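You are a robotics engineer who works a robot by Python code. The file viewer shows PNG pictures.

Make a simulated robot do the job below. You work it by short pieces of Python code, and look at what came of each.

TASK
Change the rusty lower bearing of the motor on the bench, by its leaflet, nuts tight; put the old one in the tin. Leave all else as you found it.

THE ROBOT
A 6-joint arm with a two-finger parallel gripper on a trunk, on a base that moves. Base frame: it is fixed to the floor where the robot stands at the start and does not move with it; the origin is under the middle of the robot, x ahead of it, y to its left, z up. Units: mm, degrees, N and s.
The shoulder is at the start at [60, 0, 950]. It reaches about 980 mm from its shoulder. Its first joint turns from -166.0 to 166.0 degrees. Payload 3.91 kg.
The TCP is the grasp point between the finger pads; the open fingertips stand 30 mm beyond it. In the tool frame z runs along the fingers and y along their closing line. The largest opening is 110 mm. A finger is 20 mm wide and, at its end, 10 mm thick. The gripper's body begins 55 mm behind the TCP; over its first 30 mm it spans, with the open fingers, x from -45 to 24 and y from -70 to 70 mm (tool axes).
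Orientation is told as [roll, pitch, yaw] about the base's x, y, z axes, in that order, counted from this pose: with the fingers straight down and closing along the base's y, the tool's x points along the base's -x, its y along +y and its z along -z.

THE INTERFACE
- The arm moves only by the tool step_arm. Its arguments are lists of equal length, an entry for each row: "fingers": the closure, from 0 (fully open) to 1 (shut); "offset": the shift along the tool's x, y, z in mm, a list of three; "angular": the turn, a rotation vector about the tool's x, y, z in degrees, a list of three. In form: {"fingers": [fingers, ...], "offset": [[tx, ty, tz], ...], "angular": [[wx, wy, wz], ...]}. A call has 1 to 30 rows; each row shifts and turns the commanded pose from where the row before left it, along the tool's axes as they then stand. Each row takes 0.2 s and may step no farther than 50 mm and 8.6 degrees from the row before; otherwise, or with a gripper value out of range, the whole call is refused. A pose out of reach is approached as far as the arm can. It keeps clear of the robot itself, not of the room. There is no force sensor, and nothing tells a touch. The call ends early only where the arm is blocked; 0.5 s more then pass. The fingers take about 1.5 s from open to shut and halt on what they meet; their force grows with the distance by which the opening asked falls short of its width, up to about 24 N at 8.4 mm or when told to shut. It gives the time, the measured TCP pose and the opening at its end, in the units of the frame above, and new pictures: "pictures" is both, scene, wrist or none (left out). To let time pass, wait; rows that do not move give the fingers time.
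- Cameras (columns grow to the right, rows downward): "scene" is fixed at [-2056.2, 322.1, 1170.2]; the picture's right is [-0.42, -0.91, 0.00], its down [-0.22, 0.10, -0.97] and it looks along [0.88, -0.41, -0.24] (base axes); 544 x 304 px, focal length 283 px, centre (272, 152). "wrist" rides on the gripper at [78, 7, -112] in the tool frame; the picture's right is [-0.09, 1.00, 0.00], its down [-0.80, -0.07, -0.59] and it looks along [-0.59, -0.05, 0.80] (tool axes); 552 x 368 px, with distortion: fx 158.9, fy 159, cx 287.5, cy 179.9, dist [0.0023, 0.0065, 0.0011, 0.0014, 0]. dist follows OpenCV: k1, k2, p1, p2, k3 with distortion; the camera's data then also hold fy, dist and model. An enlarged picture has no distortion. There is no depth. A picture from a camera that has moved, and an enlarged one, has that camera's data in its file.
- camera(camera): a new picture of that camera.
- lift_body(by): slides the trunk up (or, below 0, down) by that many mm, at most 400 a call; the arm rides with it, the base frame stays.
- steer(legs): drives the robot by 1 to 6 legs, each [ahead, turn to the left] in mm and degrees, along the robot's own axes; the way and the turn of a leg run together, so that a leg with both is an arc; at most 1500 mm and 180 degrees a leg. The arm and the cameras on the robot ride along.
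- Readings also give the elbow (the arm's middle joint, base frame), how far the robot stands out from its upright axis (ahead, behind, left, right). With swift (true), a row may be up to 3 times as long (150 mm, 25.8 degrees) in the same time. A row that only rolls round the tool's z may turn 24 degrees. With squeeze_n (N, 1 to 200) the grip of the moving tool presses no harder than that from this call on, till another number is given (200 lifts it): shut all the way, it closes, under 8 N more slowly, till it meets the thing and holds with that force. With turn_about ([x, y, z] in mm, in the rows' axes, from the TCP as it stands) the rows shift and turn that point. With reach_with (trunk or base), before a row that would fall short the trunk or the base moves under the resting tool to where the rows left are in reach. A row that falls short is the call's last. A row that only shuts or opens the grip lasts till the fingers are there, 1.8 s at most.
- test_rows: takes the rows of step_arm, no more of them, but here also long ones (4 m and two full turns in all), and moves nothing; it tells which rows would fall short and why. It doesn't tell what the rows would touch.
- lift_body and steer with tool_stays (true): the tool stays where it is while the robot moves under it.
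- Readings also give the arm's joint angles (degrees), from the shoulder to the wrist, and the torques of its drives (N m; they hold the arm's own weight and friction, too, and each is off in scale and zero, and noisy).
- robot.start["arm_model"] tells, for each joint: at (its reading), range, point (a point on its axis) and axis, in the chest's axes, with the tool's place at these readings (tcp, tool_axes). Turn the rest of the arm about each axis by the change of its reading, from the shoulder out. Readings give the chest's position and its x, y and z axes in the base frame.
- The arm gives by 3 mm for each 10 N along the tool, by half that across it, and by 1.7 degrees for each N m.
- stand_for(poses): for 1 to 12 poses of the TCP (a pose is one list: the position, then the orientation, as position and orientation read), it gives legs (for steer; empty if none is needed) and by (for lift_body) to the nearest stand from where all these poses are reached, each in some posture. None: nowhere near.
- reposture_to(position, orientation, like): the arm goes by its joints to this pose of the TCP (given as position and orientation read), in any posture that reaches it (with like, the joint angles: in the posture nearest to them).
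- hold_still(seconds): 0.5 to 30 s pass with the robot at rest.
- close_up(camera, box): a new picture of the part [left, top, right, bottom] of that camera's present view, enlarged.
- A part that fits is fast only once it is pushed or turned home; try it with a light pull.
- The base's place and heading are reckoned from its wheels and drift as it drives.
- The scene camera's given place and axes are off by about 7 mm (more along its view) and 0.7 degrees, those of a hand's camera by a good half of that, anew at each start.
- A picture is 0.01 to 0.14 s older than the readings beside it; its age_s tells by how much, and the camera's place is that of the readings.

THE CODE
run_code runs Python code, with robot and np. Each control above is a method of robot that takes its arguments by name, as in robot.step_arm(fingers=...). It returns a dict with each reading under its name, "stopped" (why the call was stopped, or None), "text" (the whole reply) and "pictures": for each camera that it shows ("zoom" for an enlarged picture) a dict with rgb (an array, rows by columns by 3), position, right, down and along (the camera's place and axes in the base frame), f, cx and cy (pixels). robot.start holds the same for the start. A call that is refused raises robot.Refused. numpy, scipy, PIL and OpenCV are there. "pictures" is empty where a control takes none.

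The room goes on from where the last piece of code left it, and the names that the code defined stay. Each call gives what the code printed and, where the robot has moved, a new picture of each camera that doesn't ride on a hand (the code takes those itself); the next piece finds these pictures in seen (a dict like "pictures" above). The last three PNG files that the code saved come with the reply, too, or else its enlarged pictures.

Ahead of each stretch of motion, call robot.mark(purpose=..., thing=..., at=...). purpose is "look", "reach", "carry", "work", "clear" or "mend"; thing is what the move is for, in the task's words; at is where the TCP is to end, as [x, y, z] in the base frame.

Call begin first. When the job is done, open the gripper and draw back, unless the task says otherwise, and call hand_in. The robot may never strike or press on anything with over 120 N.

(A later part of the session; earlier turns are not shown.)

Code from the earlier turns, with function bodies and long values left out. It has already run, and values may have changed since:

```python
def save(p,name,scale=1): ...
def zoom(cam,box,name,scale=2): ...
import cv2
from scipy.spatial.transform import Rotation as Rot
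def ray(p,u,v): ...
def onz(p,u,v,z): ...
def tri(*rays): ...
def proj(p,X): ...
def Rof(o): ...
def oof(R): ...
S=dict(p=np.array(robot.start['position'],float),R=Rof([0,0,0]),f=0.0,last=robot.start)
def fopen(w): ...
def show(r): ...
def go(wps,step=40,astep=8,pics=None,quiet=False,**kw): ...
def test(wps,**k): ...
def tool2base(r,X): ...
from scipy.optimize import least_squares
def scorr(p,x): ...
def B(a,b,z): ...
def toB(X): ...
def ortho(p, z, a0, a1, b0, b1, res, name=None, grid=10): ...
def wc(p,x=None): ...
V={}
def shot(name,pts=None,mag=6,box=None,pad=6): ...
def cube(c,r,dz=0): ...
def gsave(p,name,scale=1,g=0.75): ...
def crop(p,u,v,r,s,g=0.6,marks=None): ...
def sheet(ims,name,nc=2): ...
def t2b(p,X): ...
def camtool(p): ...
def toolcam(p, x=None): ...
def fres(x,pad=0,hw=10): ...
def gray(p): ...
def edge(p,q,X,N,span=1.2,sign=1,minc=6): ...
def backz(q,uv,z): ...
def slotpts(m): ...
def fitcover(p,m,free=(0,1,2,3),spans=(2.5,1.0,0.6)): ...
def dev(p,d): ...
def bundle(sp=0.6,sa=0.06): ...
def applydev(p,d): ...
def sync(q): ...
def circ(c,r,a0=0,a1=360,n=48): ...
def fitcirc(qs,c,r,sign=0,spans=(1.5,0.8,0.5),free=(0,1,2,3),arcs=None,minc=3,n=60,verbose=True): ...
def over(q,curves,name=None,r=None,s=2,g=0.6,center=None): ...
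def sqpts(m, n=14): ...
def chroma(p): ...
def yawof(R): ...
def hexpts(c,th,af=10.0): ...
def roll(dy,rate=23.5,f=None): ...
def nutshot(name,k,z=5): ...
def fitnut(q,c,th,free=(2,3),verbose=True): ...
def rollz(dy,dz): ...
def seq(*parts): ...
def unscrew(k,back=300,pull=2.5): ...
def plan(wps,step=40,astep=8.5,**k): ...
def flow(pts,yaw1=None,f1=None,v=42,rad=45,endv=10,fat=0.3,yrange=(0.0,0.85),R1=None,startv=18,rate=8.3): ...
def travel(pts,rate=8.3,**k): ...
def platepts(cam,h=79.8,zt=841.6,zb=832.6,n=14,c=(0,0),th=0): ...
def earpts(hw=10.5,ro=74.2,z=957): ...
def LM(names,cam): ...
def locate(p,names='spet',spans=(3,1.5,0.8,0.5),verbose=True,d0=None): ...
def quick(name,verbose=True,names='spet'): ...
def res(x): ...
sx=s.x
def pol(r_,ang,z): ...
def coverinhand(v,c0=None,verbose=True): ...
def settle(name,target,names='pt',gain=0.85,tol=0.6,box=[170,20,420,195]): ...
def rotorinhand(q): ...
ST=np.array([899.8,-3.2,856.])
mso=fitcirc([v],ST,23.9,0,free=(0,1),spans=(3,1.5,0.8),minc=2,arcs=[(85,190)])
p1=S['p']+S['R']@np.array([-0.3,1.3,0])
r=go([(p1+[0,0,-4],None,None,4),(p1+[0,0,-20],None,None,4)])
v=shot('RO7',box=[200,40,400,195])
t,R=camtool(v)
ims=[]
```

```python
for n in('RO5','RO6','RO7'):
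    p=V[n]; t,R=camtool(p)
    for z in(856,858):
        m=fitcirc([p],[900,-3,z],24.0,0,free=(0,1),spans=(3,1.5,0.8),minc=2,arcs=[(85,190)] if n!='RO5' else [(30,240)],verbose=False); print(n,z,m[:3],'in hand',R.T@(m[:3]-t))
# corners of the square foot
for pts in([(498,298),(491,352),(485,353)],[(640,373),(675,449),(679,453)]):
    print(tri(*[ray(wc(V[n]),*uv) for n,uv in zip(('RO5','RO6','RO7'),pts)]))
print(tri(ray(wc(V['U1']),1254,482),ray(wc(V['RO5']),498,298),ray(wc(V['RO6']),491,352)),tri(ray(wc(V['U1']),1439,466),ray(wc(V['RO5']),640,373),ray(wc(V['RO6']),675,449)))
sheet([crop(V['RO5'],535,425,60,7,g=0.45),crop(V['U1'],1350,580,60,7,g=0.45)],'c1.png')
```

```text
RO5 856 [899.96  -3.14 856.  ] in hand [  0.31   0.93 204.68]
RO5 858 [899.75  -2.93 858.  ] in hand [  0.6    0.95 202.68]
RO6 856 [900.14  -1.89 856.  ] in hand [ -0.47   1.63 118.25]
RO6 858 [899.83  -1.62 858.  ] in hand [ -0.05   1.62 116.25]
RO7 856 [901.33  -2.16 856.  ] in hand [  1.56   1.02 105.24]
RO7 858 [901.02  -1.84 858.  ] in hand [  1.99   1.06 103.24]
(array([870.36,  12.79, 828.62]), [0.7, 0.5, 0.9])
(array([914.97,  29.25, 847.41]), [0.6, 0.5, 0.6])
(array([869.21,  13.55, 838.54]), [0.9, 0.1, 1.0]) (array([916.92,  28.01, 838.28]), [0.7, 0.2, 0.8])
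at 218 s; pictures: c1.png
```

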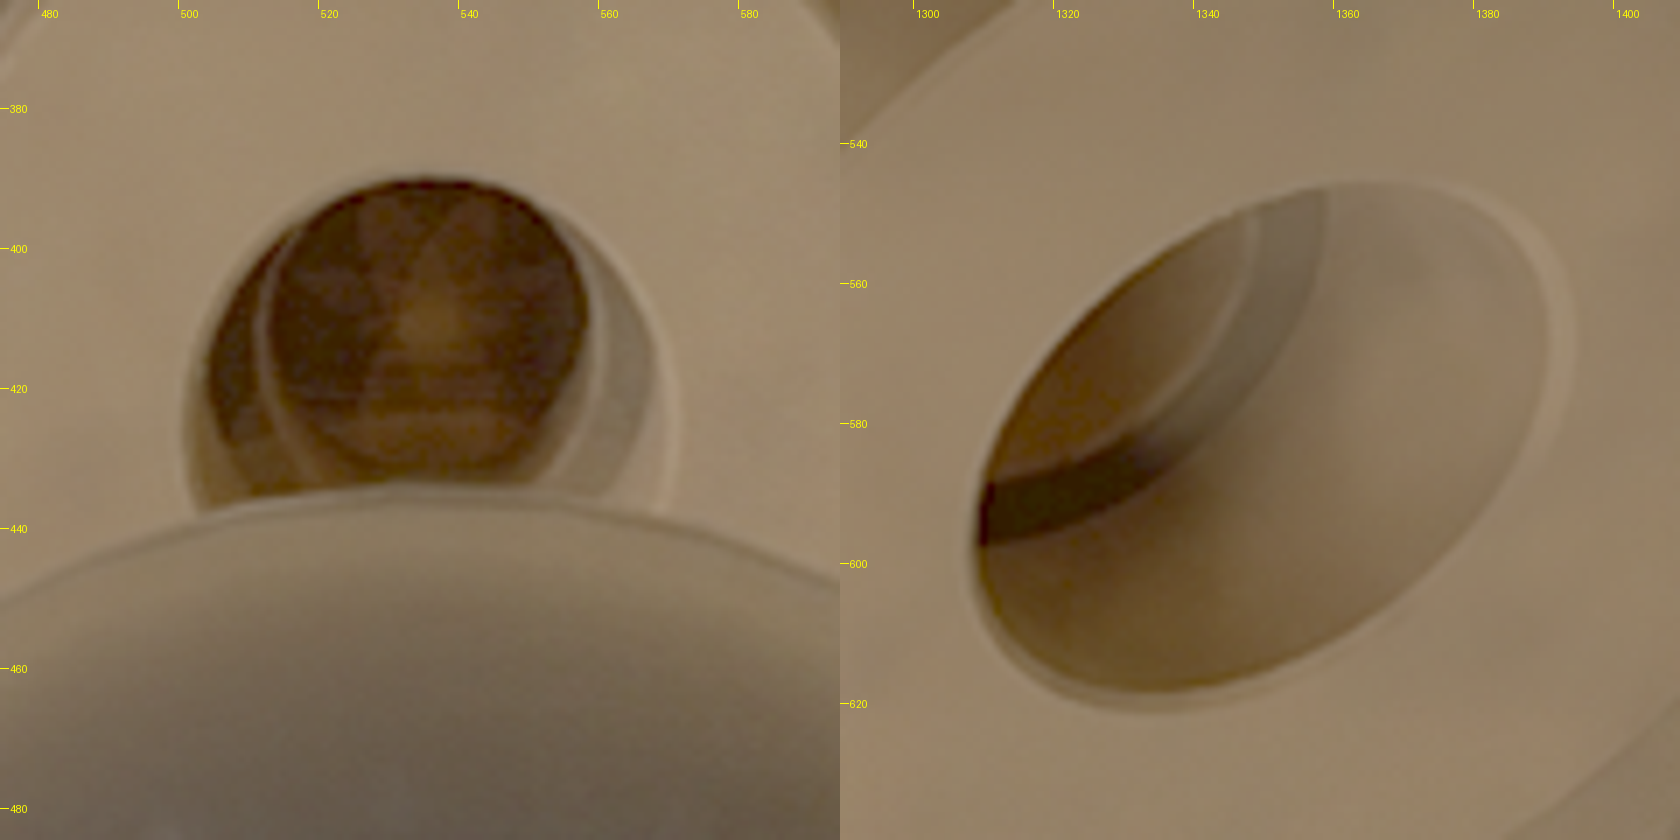

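```python
p1=S['p']+S['R']@np.array([1.5,0.7,0])
r=go([(S['p']+[0,0,4],None,None,4),(p1+[0,0,4],None,None,0.6)])
def standinhand(n):
    p=shot(n,box=[240,70,340,140]); t,R=camtool(p)
    m=fitcirc([p],[900,-3,857],24.0,0,free=(0,1),spans=(3,1.5,0.8),minc=2,arcs=[(85,190)],verbose=False); h=R.T@(m[:3]-t); print('stand in hand',h,'tcp',t); gsave(p,'w1.png',1,0.5); return h
h=standinhand('RO8')
```

```text
t 219.3 pos [898.6, -1.0, 959.7] ori [0.0, 0.1, -42.9] open 14.6 stopped None | err [-1.67 -0.08 -2.3 ] 
  q [0.1, 60.2, 0.0, 57.5, 0.1, 62.3, 42.7] tq [-0.55, -35.57, 0.06, -12.36, -0.15, -0.12, 0.09]
stand in hand [ -1.34   0.4  102.95] tcp [898.01  -2.98 959.95]
at 219 s; pictures: scene, w1.png
```

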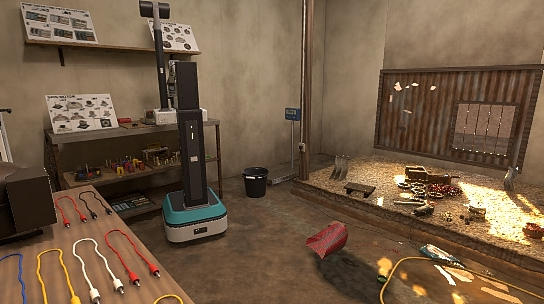

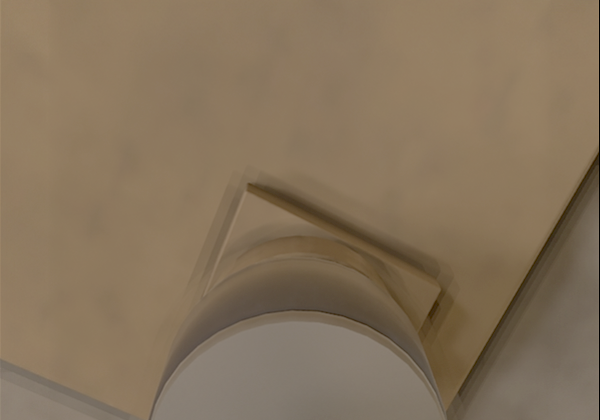

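```python
p1=S['p']+S['R']@np.array([-0.7,0.2,0])
r=go([(p1+[0,0,-8],None,None,2.7)])
h=standinhand('RO9')
if r['position'][2]-S['p'][2]<-0.8:
    r=go([(p1+[0,0,-17],None,None,2.3)]); h=standinhand('RO10')
```

```text
t 220.4 pos [898.6, -0.5, 951.4] ori [0.0, 0.2, -42.9] open 14.6 stopped None | err [-2.32  0.74 -2.6 ] 
  q [0.0, 61.1, 0.0, 57.1, 0.1, 61.9, 42.7] tq [-0.61, -35.55, -0.24, -12.42, -0.28, -0.09, 0.11]
stand in hand [-0.62  0.66 95.1 ] tcp [899.21  -2.69 952.1 ]
t 221.3 pos [899.7, -1.6, 944.7] ori [0.1, 0.2, -42.9] open 14.6 stopped None | err [-1.22 -0.36 -0.3 ] 
  q [0.1, 61.6, 0.0, 57.1, 0.2, 61.3, 42.5] tq [0.56, -33.31, 0.01, -11.84, -0.37, -0.12, 0.08]
stand in hand [ 2.36 -1.96 86.54] tcp [900.75  -1.43 943.53]
at 221 s; pictures: scene, w1.png
```

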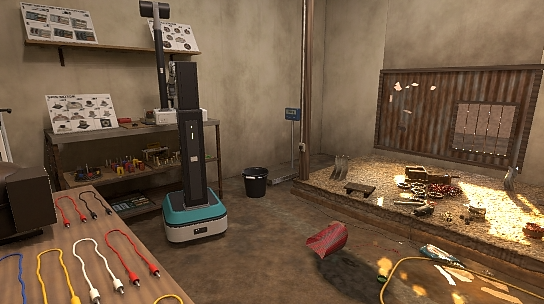

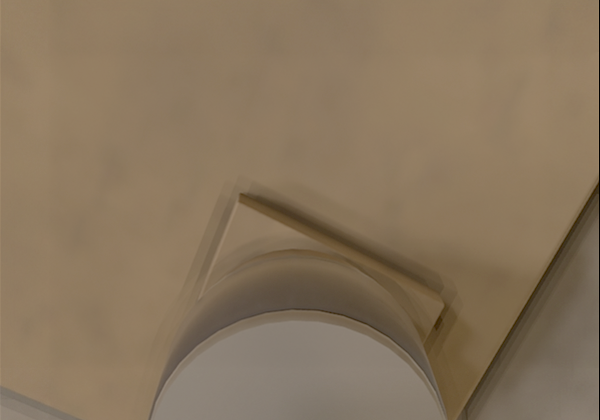

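```python
r=go([(S['p']+[0,0,-1.8],None,None,1)])
robot.mark(purpose='clear',thing='rotor',at=(ST+[0,0,170]).tolist())
r=go([(None,None,fopen(30))])
v=shot('RO11',box=[200,40,400,195]); gsave(v,'w1.png',0.7); m1,m2=rotorinhand(v); ROT=m1.copy(); print(m1,m2, camtool(v)[0]); ROTp=S['p'].copy()
```

```text
t 221.8 pos [899.5, -1.3, 944.7] ori [0.0, 0.0, -42.9] open 14.6 stopped None | err [-1.42 -0.06  1.5 ] 
  q [0.0, 61.6, 0.0, 57.2, 0.0, 61.2, 42.7] tq [-1.16, -31.36, -0.1, -9.84, -0.11, 0.08, 0.08]
t 223.1 pos [898.1, -0.1, 942.4] ori [0.0, 0.0, -42.9] open 30.4 stopped None | err [-2.82  1.14 -0.8 ] 
  q [0.0, 61.9, 0.0, 57.0, 0.0, 61.1, 42.7] tq [-0.8, -28.86, -0.02, -9.51, -0.14, 0.07, 0.12]
shaft top [  0.36   1.04 -11.7 ] body top [ 1.41  0.02 41.2 ]
[900.75  -0.52 953.86   4.83] [899.35  -0.54 900.96  26.8 ] [900.32  -1.52 942.16]
at 223 s; pictures: scene, w1.png
```

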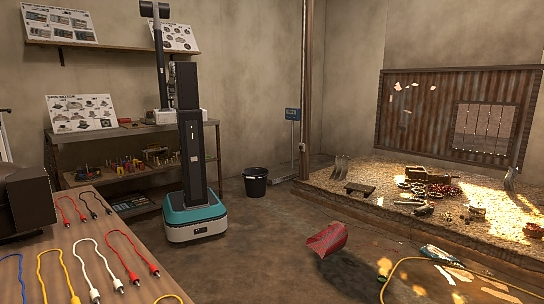

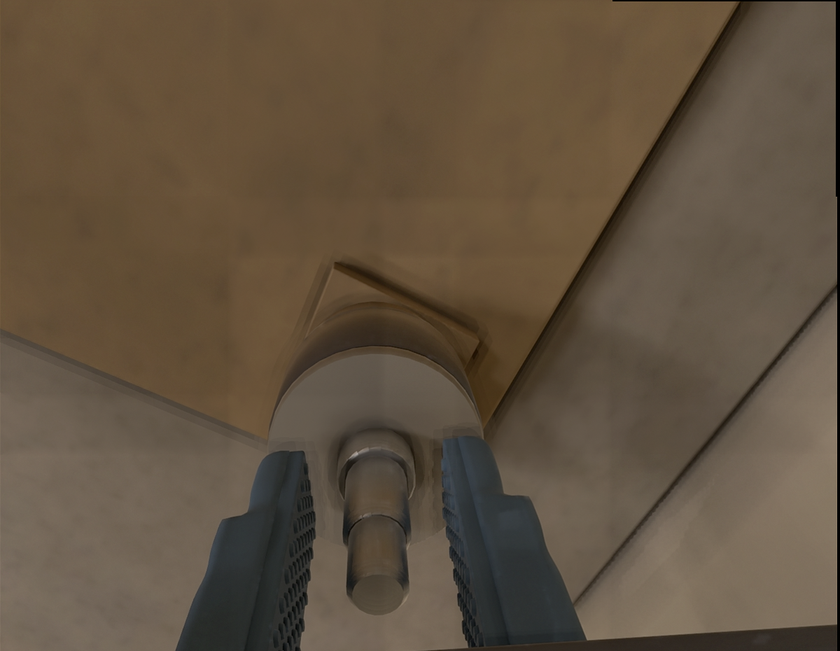

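```python
robot.mark(purpose='reach',thing='stator',at=B(0,0,951.5).tolist())
r=travel([S['p']+[0,0,105],B(0,0,1050),B(0,0,1008)],f1=0.0,fat=0.2,rad=40)
v=shot('S1',box=[170,20,420,195]); q=locate(v,'pt'); qS1=q; print('true-cmd',camtool(q)[0]-S['p']); gsave(v,'w1.png',0.8,0.6)
mbore=fitcirc([q],B(0,0,919.7),28.8,0,free=(0,1,3),spans=(1.5,0.8))
over(q,[circ(B(0,0,929),51,n=72)[0],circ(mbore[:3],mbore[3],n=72)[0],circ(B(0,0,919.7),55.5,n=72)[0],circ(B(0,0,867),17.5,n=72)[0]],'c1.png',center=B(0,0,925),r=290,s=2,g=0.5);
```

```text
t 226.7 pos [556.1, 207.5, 1006.5] ori [0.3, 0.0, -42.9] open 109.8 stopped None | err [-0.9  0.7 -1.5] 
  q [-29.4, 21.9, 0.0, 124.0, 0.1, 33.9, 72.2] tq [-0.35, -15.76, 0.05, -7.37, -0.04, 0.02, 0.04]
located: n [33, 12, 7, 0] dev [ 0.06  0.11  0.06 -0.77  1.39  0.92] sd [0.08 0.1  0.13] B [  -1.14    1.48 1006.09] ori [  0.24  -0.1  -42.85]
true-cmd [-1.53  1.07 -1.91]
circle [557.03 206.64 919.7   29.28] B [ -0.02  -0.16 919.7 ] inl 44 / 47
at 227 s; pictures: scene, w1.png, c1.png
```

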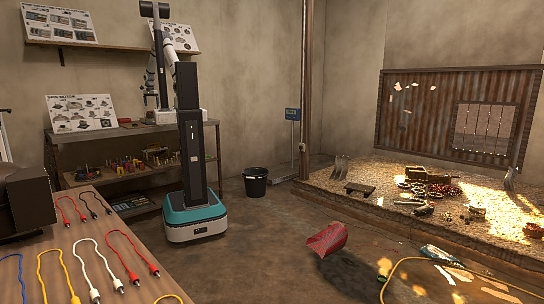

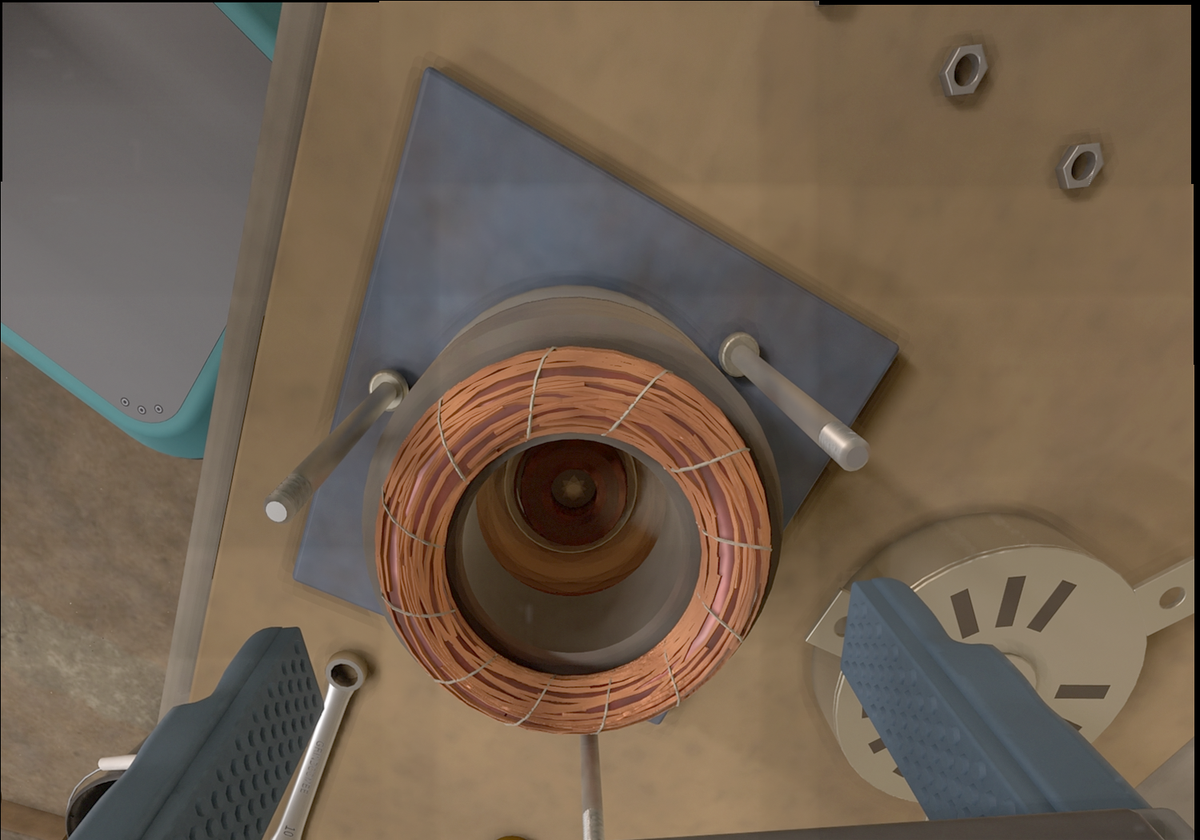

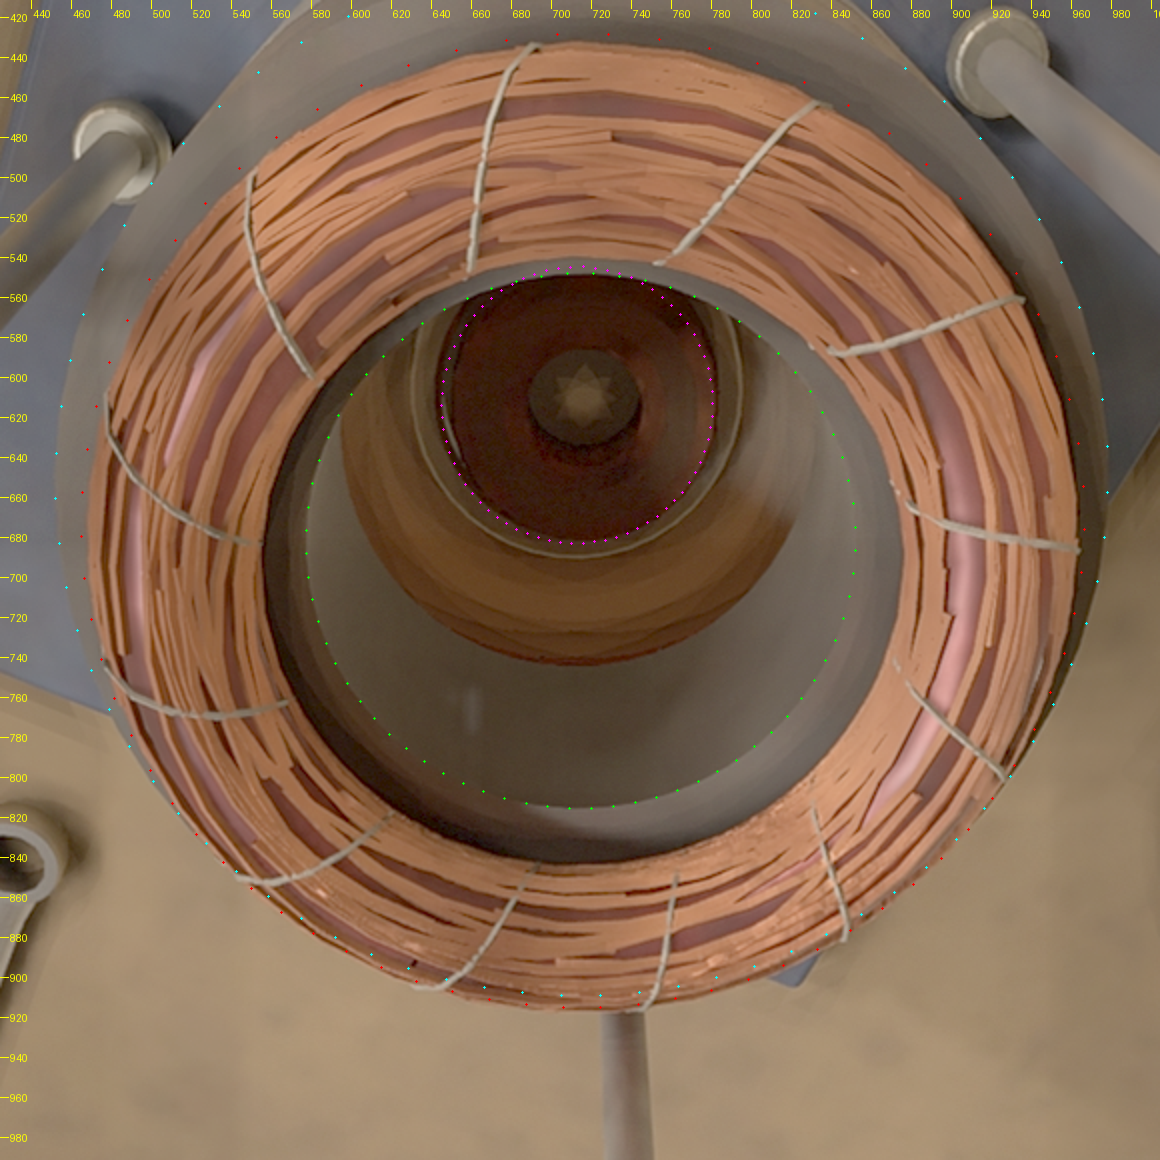

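```python
S['p']=S['p']+[-0.6,0.5,-1.2]
r=go([(B(0,0,972),None,None,18),(B(0,0,952.5),None,None,7)])
q,W=settle('S2',B(0,0,952),gain=0.6,tol=0.7)
robot.mark(purpose='work',thing='stator',at=B(0,0,1075).tolist())
r=go(W+[(None,None,1.0)])
r=go([(B(0,0,964),None,None,2.4)])
v=shot('S3',box=[170,20,420,195]); q=locate(v,'pt'); t,R=camtool(q); print('true-cmd',t-S['p'])
def statorinhand(q,z=32.3):
    t,R=camtool(q); m=fitcirc([q],t+[0,0,-z],29.28,0,free=(0,1,2),spans=(2,1,0.6)); print('stator in hand',R.T@(m[:3]-t)); return m
m=statorinhand(q); over(q,[circ(m[:3],m[3],n=72)[0]],'c1.png',r=300,s=2,g=0.5)
s6=zoom('scene',[136,100,170,127],'z1.png')
```

```text
t 228.1 pos [556.1, 207.0, 952.9] ori [0.2, 0.0, -42.9] open 109.8 stopped None | err [-0.9  0.2  0.4] 
  q [-29.3, 28.6, 0.0, 124.9, 0.1, 26.2, 72.0] tq [-0.71, -16.66, -0.11, -6.17, -0.12, -0.19, 0.06]
located: n [26, 12, 9, 0] dev [0.01 0.06 0.01 0.18 0.34 1.5 ] sd [0.05 0.07 0.11] B [ -0.32   0.64 952.86] ori [  0.14  -0.08 -42.85]
true-cmd [-0.5   0.52  0.36]
t 229.2 pos [556.5, 207.1, 950.8] ori [0.1, 0.0, -42.8] open 101.0 stopped None | err [-0.5  0.3 -1.2] 
  q [-29.3, 28.8, 0.0, 124.9, 0.1, 26.0, 71.9] tq [-0.4, -18.36, 0.13, -6.31, 0.02, -0.38, 0.0]
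t 230.6 pos [557.7, 207.0, 959.3] ori [-0.3, 0.0, -42.9] open 99.8 stopped None | err [ 0.7  0.2 -4.7] 
  q [-29.3, 27.8, 0.0, 124.6, -0.1, 27.7, 72.2] tq [-0.79, -24.2, 0.28, -9.95, -0.11, -0.19, 0.02]
located: n [31, 12, 9, 0] dev [ 0.09  0.11 -0.01 -0.21  0.59  1.79] sd [0.05 0.07 0.1 ] B [  0.32   0.75 959.24] ori [ -0.24  -0.02 -42.81]
true-cmd [ 0.08  0.82 -4.76]
circle [555.57 209.21 930.05  29.28] B [ -0.65   2.73 930.05] inl 22 / 45
stator in hand [ 2.21  0.26 29.19]
at 231 s; pictures: scene, c1.png, z1.png
```

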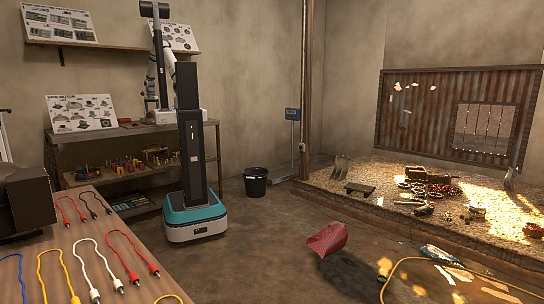

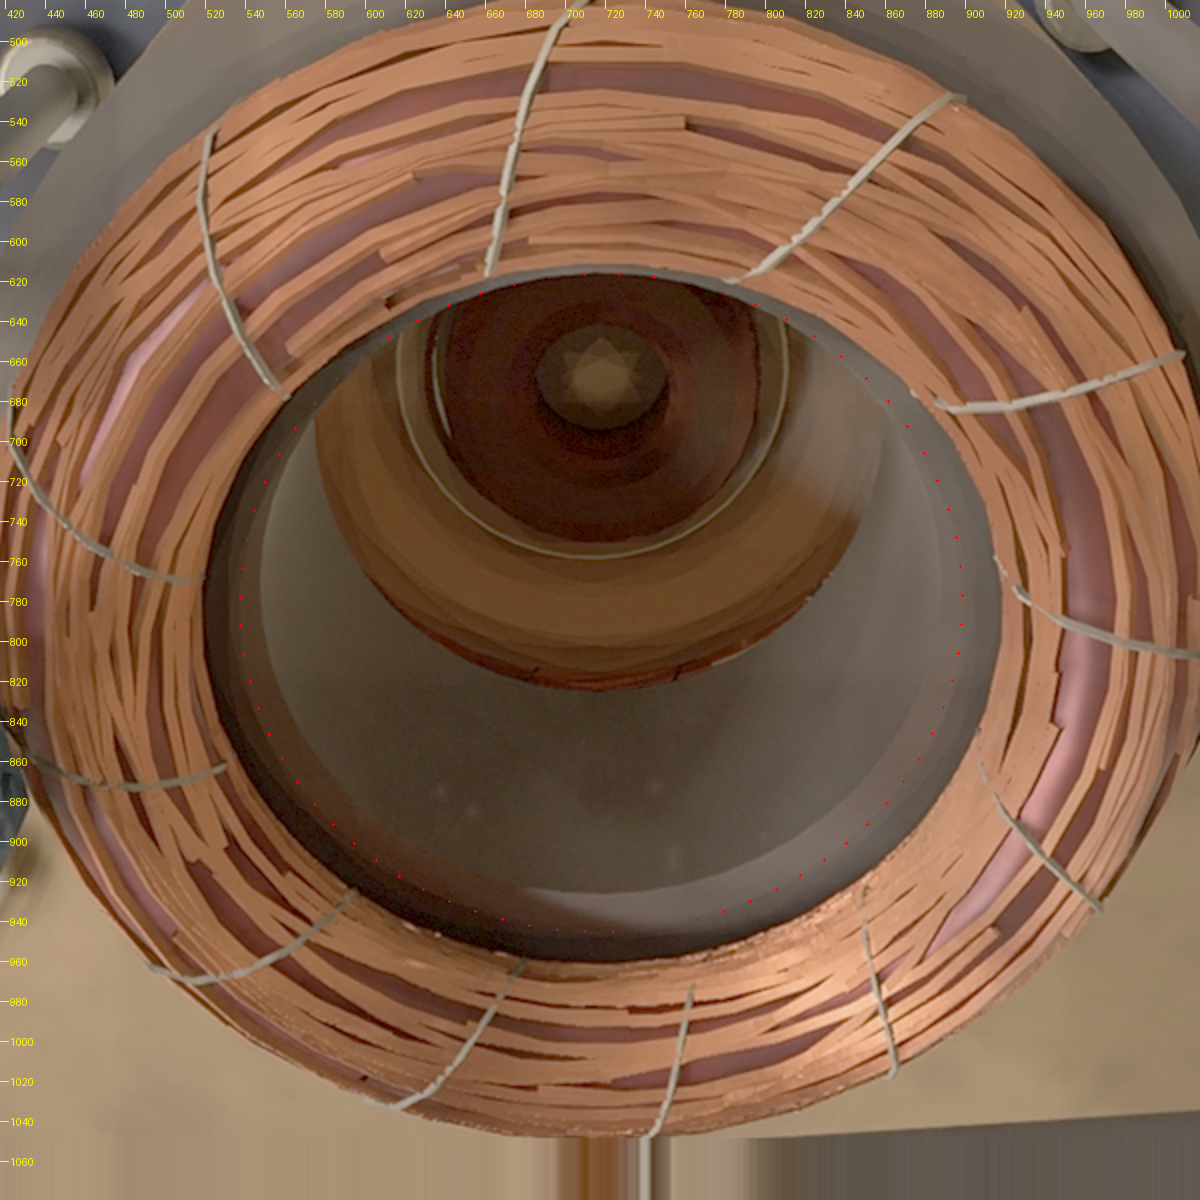

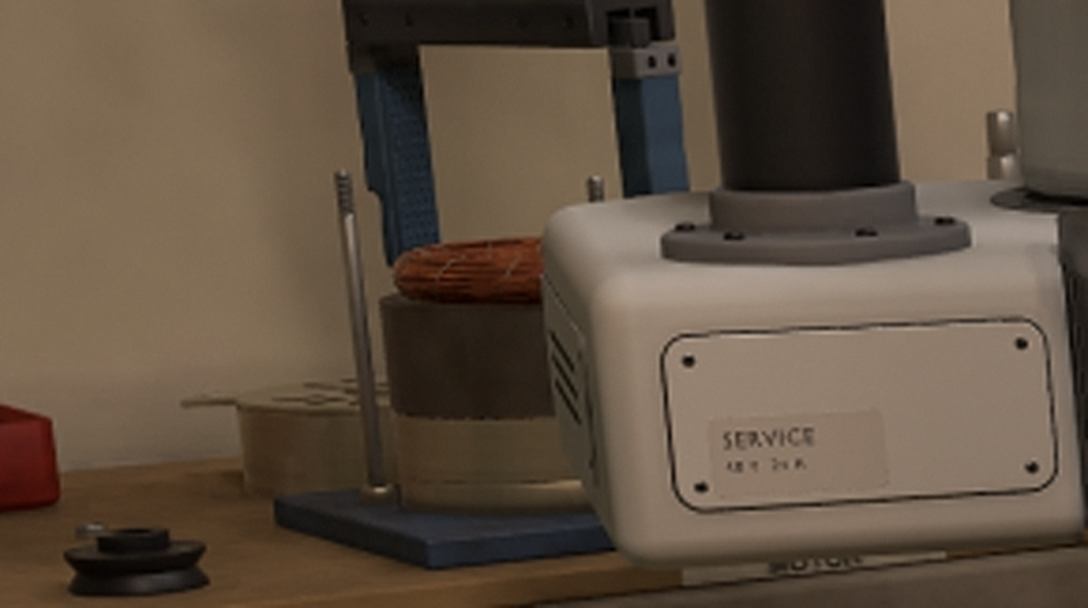

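```python
qS3=locate(V['S3'],'pt'); qS2=locate(V['S2'],'pt')
for q in(qS1,qS2,qS3):
    m=fitcirc([q],B(0,0,920),29.28,0,free=(0,1,2),spans=(1.2,0.7,0.5))
    m=fitcirc([q],B(0,0,920),55.5,0,free=(2,3),spans=(1.2,0.7,0.5),arcs=[(90,190)])
# how the windings moved between the two pictures, against the plate
a=ortho(wc(qS2),936,-60,60,-60,60,0.15); b=ortho(wc(qS3),936,-60,60,-60,60,0.15)
ga=cv2.cvtColor(a,cv2.COLOR_RGB2GRAY).astype(np.float32);gb=cv2.cvtColor(b,cv2.COLOR_RGB2GRAY).astype(np.float32)
for ang in range(0,360,45):
    cy=int(400-40*np.cos(np.radians(ang))/0.15);cx=int(400-40*np.sin(np.radians(ang))/0.15)
    w=cv2.createHanningWindow((96,96),cv2.CV_32F); s_,c_=cv2.phaseCorrelate(ga[cy-48:cy+48,cx-48:cx+48].copy(),gb[cy-48:cy+48,cx-48:cx+48].copy(),w); print(ang,'da %.2f db %.2f'%(-s_[1]*0.15,-s_[0]*0.15),round(c_,2))
s6=zoom('scene',[143,113,155,123],'z1.png')
print(S['last']['joint torques'])
```

```text
located: n [31, 12, 9, 0] dev [ 0.09  0.11 -0.01 -0.21  0.59  1.79] sd [0.05 0.07 0.1 ] B [  0.32   0.75 959.24] ori [ -0.24  -0.02 -42.81]
located: n [26, 12, 9, 0] dev [0.01 0.06 0.01 0.18 0.34 1.5 ] sd [0.05 0.07 0.11] B [ -0.32   0.64 952.86] ori [  0.14  -0.08 -42.85]
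circle [557.04 206.64 919.69  29.28] B [ -0.01  -0.16 919.69] inl 44 / 47
circle [557.   206.8  920.83  55.59] B [  0.     0.   920.83] inl 28 / 35
circle [557.05 206.69 919.85  29.28] B [  0.02  -0.12 919.85] inl 50 / 52
circle [557.   206.8  920.27  55.55] B [  0.     0.   920.27] inl 35 / 40
circle [557.52 207.01 919.86  29.28] B [  0.55   0.04 919.86] inl 42 / 48
circle [557.   206.8  918.57  55.22] B [  0.     0.   918.57] inl 23 / 36
0 da 0.49 db -2.55 0.12
45 da 2.54 db -1.70 0.4
90 da 3.48 db 0.27 0.44
135 da -4.51 db -2.57 0.05
180 da 0.54 db 2.78 0.31
225 da -1.25 db 1.97 0.49
270 da -0.74 db 0.64 -0.01
315 da -0.65 db -1.25 0.12
[-0.79, -24.2, 0.28, -9.95, -0.11, -0.19, 0.02]
at 231 s; pictures: z1.png
```

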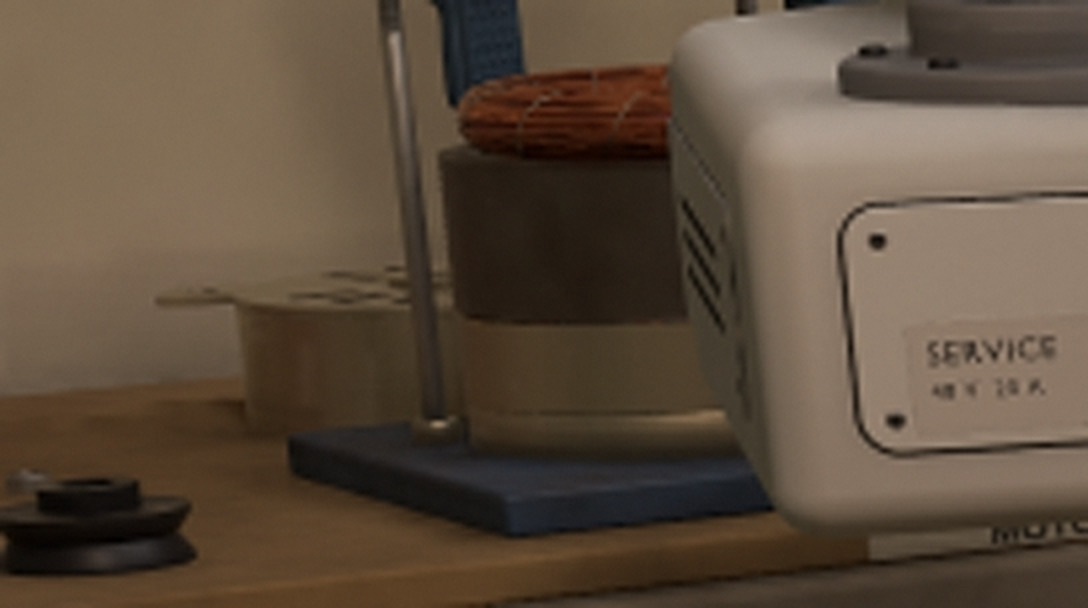

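```python
r=go([(B(0,0,968),None,None,1.0)])
v=shot('S4',box=[170,20,420,195]); q=locate(v,'pt'); t,R=camtool(q); print('true-cmd',t-S['p'])
m=fitcirc([q],B(0,0,921),29.28,0,free=(0,1,2),spans=(1.2,0.7,0.5))
s6=zoom('scene',[143,113,155,123],'z1.png')
```

```text
t 231.8 pos [558.1, 208.0, 962.0] ori [-0.2, 0.0, -42.9] open 99.7 stopped None | err [ 1.1  1.2 -6. ] 
  q [-29.4, 27.4, 0.0, 124.5, -0.1, 28.1, 72.2] tq [-1.25, -24.33, -0.19, -10.22, 0.06, -0.31, 0.15]
located: n [28, 12, 10, 0] dev [-0.02  0.04  0.03 -1.9  -0.59 -0.52] sd [0.06 0.07 0.1 ] B [  0.71   1.05 962.57] ori [ -0.11  -0.04 -42.76]
true-cmd [ 0.37  1.21 -5.43]
circle [557.8  207.31 922.04  29.28] B [  0.92   0.25 922.04] inl 41 / 49
at 232 s; pictures: scene, z1.png
```

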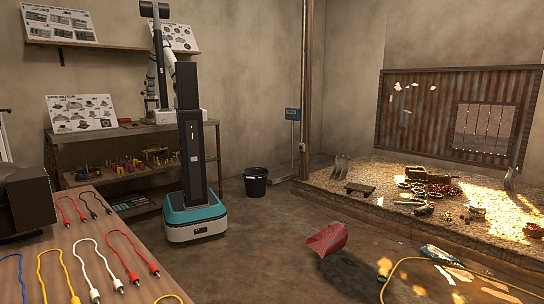

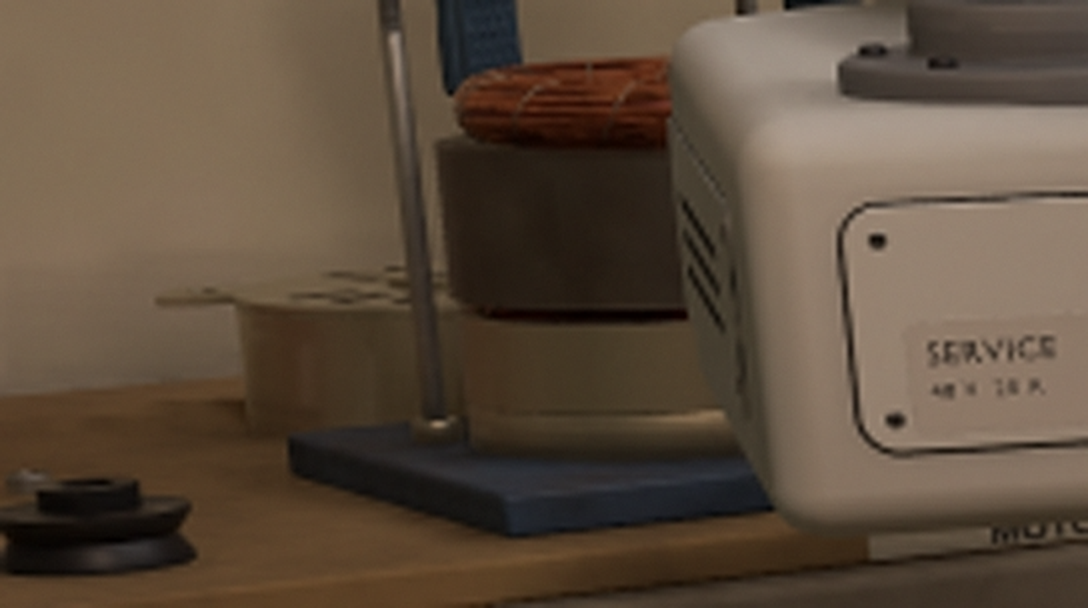

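```python
def shiftinhand(n1,n2,z=24):
    """slip of the windings between two pictures, seen in the tool's frame"""
    out=[]
    A_,B_=V[n1],V[n2]; tc=toolcam(A_)
    for ang in(-50,-25,0,25,50,150,180,210):
        X=np.array([40*np.cos(np.radians(ang)),40*np.sin(np.radians(ang)),z]); u,v_=proj(tc,X)[0]
        u2,v2=proj(toolcam(B_),X)[0]
        a=cv2.getRectSubPix(gray(A_),(64,64),(float(u),float(v_))); b=cv2.getRectSubPix(gray(B_),(104,104),(float(u2),float(v2)))
        c=cv2.matchTemplate(b,a,cv2.TM_CCOEFF_NORMED); _,mx,_,(i,j)=cv2.minMaxLoc(c)
        if 0<i<40 and 0<j<40:
            dx=i-20+0.5*(c[j,i-1]-c[j,i+1])/(c[j,i-1]-2*c[j,i]+c[j,i+1]); dy=j-20+0.5*(c[j-1,i]-c[j+1,i])/(c[j-1,i]-2*c[j,i]+c[j+1,i]); out.append((X,np.array([u+dx,v_+dy]),mx))
    def rs(x): return np.concatenate([(proj(tc,Rot.from_rotvec(x[3:],degrees=True).apply(X-[0,0,z])+[0,0,z]+x[:3])[0]-uv) for X,uv,mx in out if mx>0.6]+[x[:2]*1.0,x[3:]*0.05])
    s=least_squares(rs,np.zeros(6)); print('slip in hand xyz',s.x[:3],'rot',s.x[3:],'n',sum(o[2]>0.6 for o in out),'rms %.2f'%np.std(s.fun)); return s.x
shiftinhand('S3','S4')
r=robot.hold_still(seconds=2); S['last']=r; show(r)
v=shot('S5',box=[170,20,420,195]); q=locate(v,'pt'); t,R=camtool(q); print('true-cmd',t-S['p'])
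shiftinhand('S4','S5')
s6=zoom('scene',[143,113,155,123],'z1.png')
```

```text
slip in hand xyz [-0.08 -0.    0.8 ] rot [0.14 0.52 0.01] n 8 rms 0.20
t 233.8 pos [558.2, 208.0, 961.9] ori [-0.2, -0.1, -42.9] open 99.9 stopped None | err [ 1.2  1.2 -6.1] 
  q [-29.4, 27.4, 0.0, 124.5, -0.2, 28.0, 72.3] tq [-0.57, -24.98, -0.02, -10.11, -0.1, -0.16, 0.07]
located: n [29, 12, 8, 0] dev [-0.03  0.03  0.03 -1.54 -0.52 -0.39] sd [0.06 0.08 0.11] B [  1.06   0.91 962.65] ori [ -0.12  -0.09 -42.8 ]
true-cmd [ 0.74  1.19 -5.35]
slip in hand xyz [-0.    0.    0.35] rot [ 0.29  0.34 -0.02] n 8 rms 0.13
at 234 s; pictures: scene, z1.png
```

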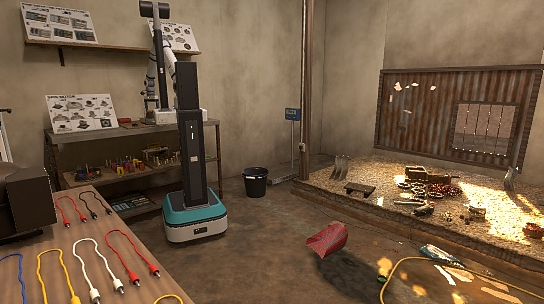

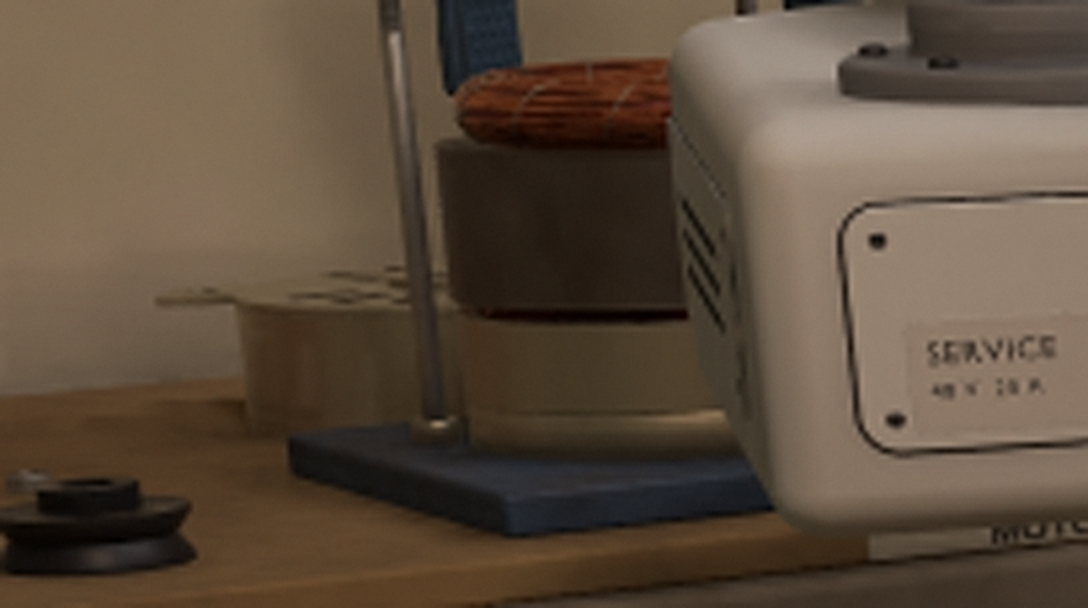

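```python
r=robot.hold_still(seconds=3); S['last']=r; show(r)
v=shot('S6',box=[170,20,420,195]); q=locate(v,'pt'); t,R=camtool(q); print('true-cmd',t-S['p'])
shiftinhand('S5','S6')
m=fitcirc([q],B(0.9,0.3,921.5),29.28,0,free=(0,1,2),spans=(1.2,0.7,0.5))
s6=zoom('scene',[143,113,155,123],'z1.png')
```

```text
t 236.8 pos [558.2, 208.0, 961.9] ori [-0.2, -0.1, -42.9] open 99.9 stopped None | err [ 1.2  1.2 -6.1] 
  q [-29.4, 27.4, 0.0, 124.5, -0.2, 28.0, 72.3] tq [-0.82, -25.16, 0.04, -10.24, -0.04, -0.17, 0.07]
located: n [29, 12, 9, 0] dev [-0.03  0.03  0.03 -1.52 -0.52 -0.32] sd [0.06 0.08 0.11] B [  1.07   0.89 962.62] ori [ -0.12  -0.09 -42.8 ]
true-cmd [ 0.76  1.17 -5.38]
slip in hand xyz [-0.02 -0.    0.06] rot [0.07 0.04 0.02] n 8 rms 0.04
circle [557.8  207.78 922.28  29.28] B [  1.06   0.7  922.28] inl 35 / 50
at 237 s; pictures: scene, z1.png
```

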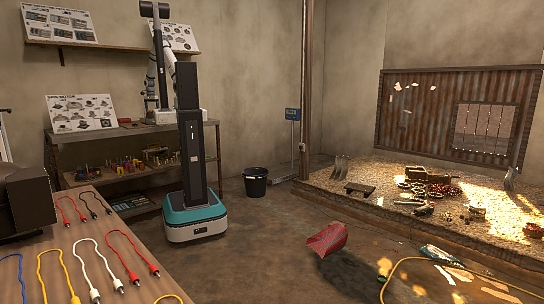

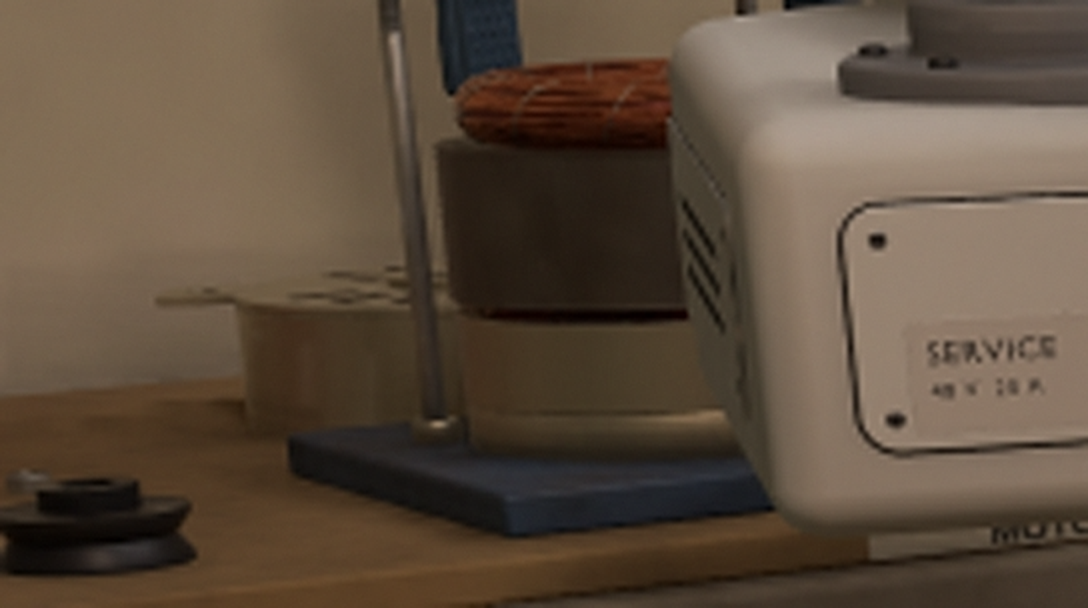

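```python
robot.mark(purpose='mend',thing='stator',at=B(0,0,951.5).tolist())
pc=B(0,0,0)-np.array([0.6,0.7,0])
r=go([(pc+[0,0,966],None,None,1),(pc+[0,0,960],None,None,1.5),(None,None,0.0),(pc+[0,0,951.8],None,None,4.2),(None,None,None)])
v=shot('S7',box=[170,20,420,195]); q=locate(v,'pt'); t,R=camtool(q); print('true-cmd',t-S['p'])
m=fitcirc([q],B(0.3,0,919.8),29.28,0,free=(0,1,2),spans=(1.2,0.7,0.5)); print('in hand',R.T@(m[:3]-t)); gsave(v,'w1.png',0.5)
```

```text
t 239.2 pos [555.1, 205.8, 953.1] ori [0.0, -0.1, -42.8] open 109.9 stopped None | err [-1.3 -0.3  1.3] 
  q [-29.4, 28.5, 0.0, 125.2, -0.2, 26.2, 72.3] tq [-1.11, -18.01, -0.02, -5.64, -0.05, -0.13, 0.14]
located: n [27, 12, 7, 0] dev [-0.02  0.07  0.05 -0.52 -0.27  0.75] sd [0.05 0.09 0.12] B [ -2.4    0.42 952.96] ori [ -0.    -0.2  -42.74]
true-cmd [-1.81  0.39  1.16]
circle [556.52 206.6  919.94  29.28] B [ -0.51  -0.05 919.94] inl 45 / 47
in hand [-1.23  1.4  33.03]
at 239 s; pictures: scene, w1.png
```

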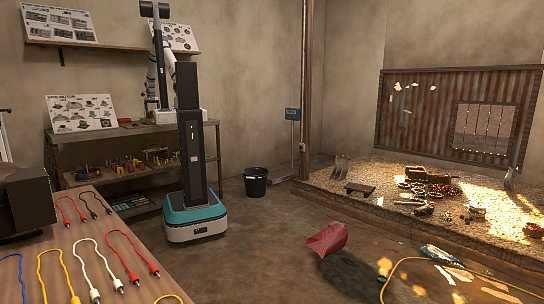

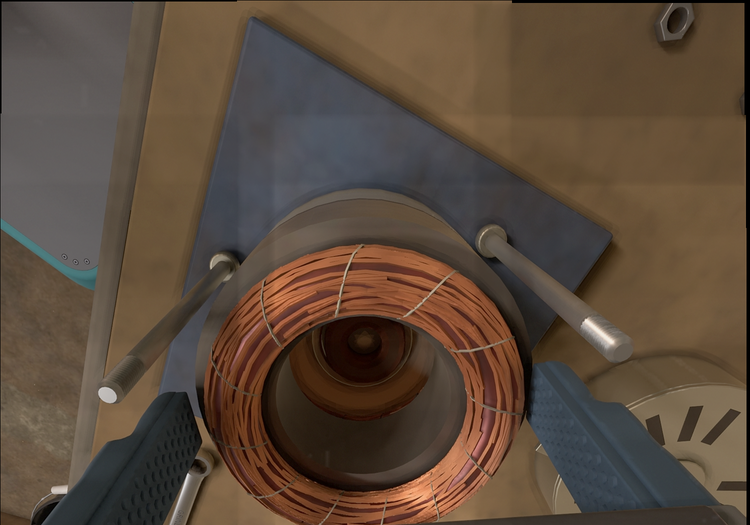

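```python
r=go([(S['p']+S['R']@np.array([-0.9,1.1,1.6]),None,None,1.2),(None,None,None)])
v=shot('S8',box=[170,20,420,195]); q=locate(v,'pt'); t,R=camtool(q); e=t-S['p']; print('true-cmd',e)
m=fitcirc([q],B(-0.5,0,919.8),29.28,0,free=(0,1,2),spans=(1.2,0.7,0.5)); h=R.T@(m[:3]-t); print('in hand',h)
if np.hypot(*h[:2])<0.9:
    S['p']=S['p']+0.7*e
    robot.mark(purpose='work',thing='stator',at=B(0,0,1075).tolist())
    r=go([(None,None,1.0),(None,None,None)])
    v=shot('S9',box=[170,20,420,195])
    z0=S['p'][2]; p0=S['p']*[1,1,0]
    r=go([(p0+[0,0,z0+dz],None,None) for dz in np.cumsum([1.5,1.5,1.2,1,1,1,1.2,1.6,1.8,1.2])])
    v=shot('S10',box=[170,20,420,195]); q=locate(v,'pt'); t,R=camtool(q); print('true-cmd',t-S['p']); shiftinhand('S9','S10',z=15)
    m=fitcirc([q],t+[0,0,-32],29.28,0,free=(0,1,2),spans=(1.2,0.7,0.5)); print('in hand',R.T@(m[:3]-t))
s6=zoom('scene',[143,110,158,123],'z1.png')
```

```text
t 239.9 pos [557.0, 208.3, 950.9] ori [0.0, -0.1, -42.8] open 109.9 stopped None | err [-0.81  2.    0.7 ] 
  q [-29.3, 28.9, 0.0, 124.9, -0.2, 26.1, 72.2] tq [-0.94, -17.89, -0.16, -5.69, -0.21, -0.02, 0.1]
located: n [27, 12, 9, 0] dev [-0.01  0.07  0.   -0.98  0.94  0.51] sd [0.05 0.07 0.1 ] B [ -0.47   0.45 951.42] ori [  0.04  -0.19 -42.74]
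true-cmd [-1.39  0.79  1.22]
circle [556.54 206.54 919.84  29.28] B [ -0.52  -0.11 919.84] inl 46 / 51
in hand [-0.36 -0.35 31.58]
t 241.1 pos [557.8, 206.6, 950.0] ori [-0.1, -0.1, -42.7] open 99.9 stopped None | err [ 0.96 -0.25 -1.06] 
  q [-29.2, 28.9, 0.0, 124.8, -0.2, 26.2, 72.1] tq [-1.4, -19.02, 0.05, -7.46, 0.27, -0.58, -0.1]
t 243.6 pos [557.8, 207.6, 963.0] ori [-0.1, -0.1, -42.7] open 99.9 stopped None | err [ 0.96  0.75 -1.06] 
  q [-29.3, 27.3, 0.0, 124.7, -0.2, 28.0, 72.2] tq [-0.6, -24.18, 0.13, -9.86, -0.14, -0.12, 0.09]
located: n [29, 12, 9, 0] dev [ 0.01  0.06 -0.01 -1.91  0.2   0.5 ] sd [0.06 0.08 0.11] B [  0.18   0.48 963.51] ori [ -0.08  -0.17 -42.71]
true-cmd [ 0.19  0.46 -0.55]
slip in hand xyz [-0.02  0.02  0.11] rot [ 0.04 -0.17  0.01] n 8 rms 0.24
circle [556.63 207.62 931.97  29.28] B [ -0.11   0.89 931.97] inl 44 / 45
in hand [ 0.59 -0.01 31.54]
at 244 s; pictures: scene, z1.png
```

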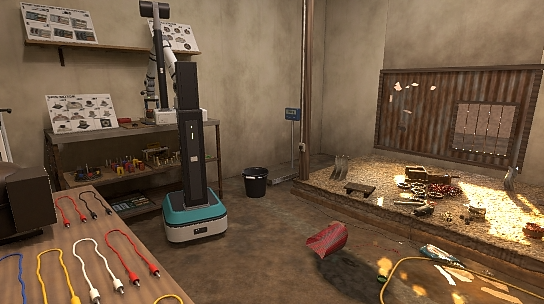

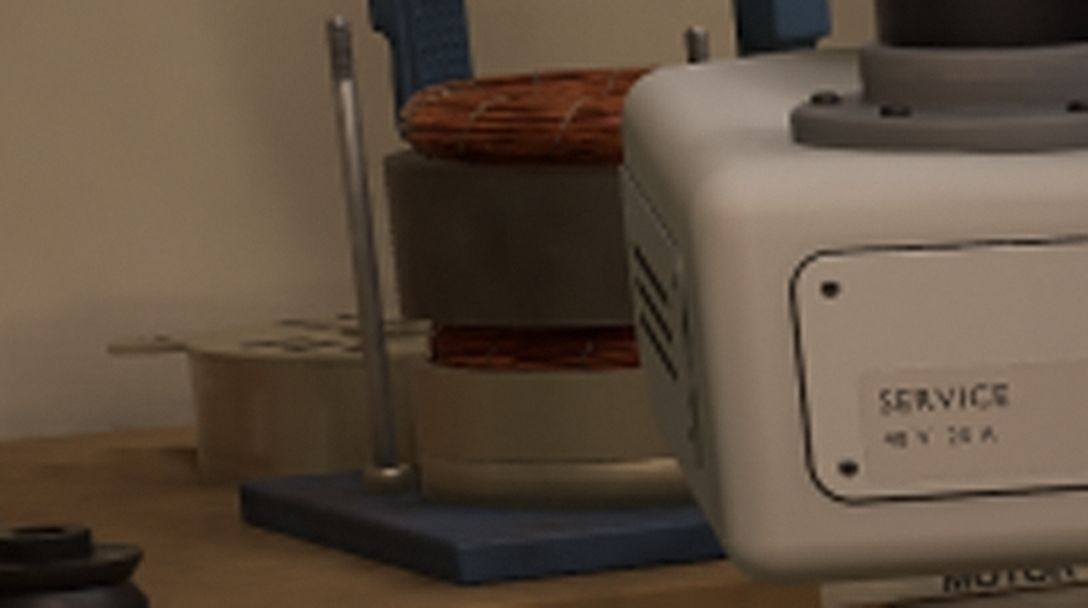

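```python
def gentle(pts,vmax=14,acc=2.0,rad=40,v0=0,v1=0):
    P=[S['p'].copy()]+[np.array(p,float) for p in pts]; D=[P[0]]
    for i in range(1,len(P)-1):
        l0=np.linalg.norm(P[i]-P[i-1]);l1=np.linalg.norm(P[i+1]-P[i]); r0=min(rad,l0*0.5);r1=min(rad,l1*0.5)
        a=P[i]+(P[i-1]-P[i])*r0/l0;b=P[i]+(P[i+1]-P[i])*r1/l1
        for t in np.linspace(0,1,20): D.append((1-t)**2*a+2*t*(1-t)*P[i]+t*t*b)
    D.append(P[-1]); D=np.array(D); s=np.r_[0,np.cumsum(np.linalg.norm(np.diff(D,axis=0),axis=1))]; L=s[-1]
    n=1
    while True:
        i=np.arange(1,n+1); st=np.minimum(vmax,np.minimum(v0+acc*i,v1+acc*(n+1-i)))
        if st.sum()>=L: break
        n+=1
    ss=np.cumsum(st)*L/st.sum()
    return [(np.array([np.interp(x,s,D[:,k]) for k in range(3)]),None,None,50) for x in ss]
r=go(gentle([S['p']*[1,1,0]+[0,0,1070]],vmax=12,acc=1.8))
v=shot('S11',box=[170,20,420,195]); shiftinhand('S10','S11',z=15); gsave(v,'w1.png',0.6)
s9=zoom('scene',[137,92,167,116],'z1.png'); c9=scorr(s9,sx); print(proj(c9,[B(0,0,z) for z in(1040,1000,980)])*2)
```

```text
t 246.7 pos [557.7, 207.8, 1068.7] ori [-0.1, -0.1, -42.7] open 99.9 stopped None | err [ 0.86  0.95 -1.3 ] 
  q [-29.2, 15.2, 0.0, 121.1, -0.1, 43.7, 72.0] tq [-0.74, -22.05, 0.16, -12.79, -0.14, -0.17, 0.07]
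slip in hand xyz [ 0.08 -0.01 -0.08] rot [ 0.   -0.07 -0.04] n 8 rms 0.20
[[530.46 168.86]
 [543.24 291.01]
 [549.6  351.72]]
at 247 s; pictures: scene, w1.png, z1.png
```

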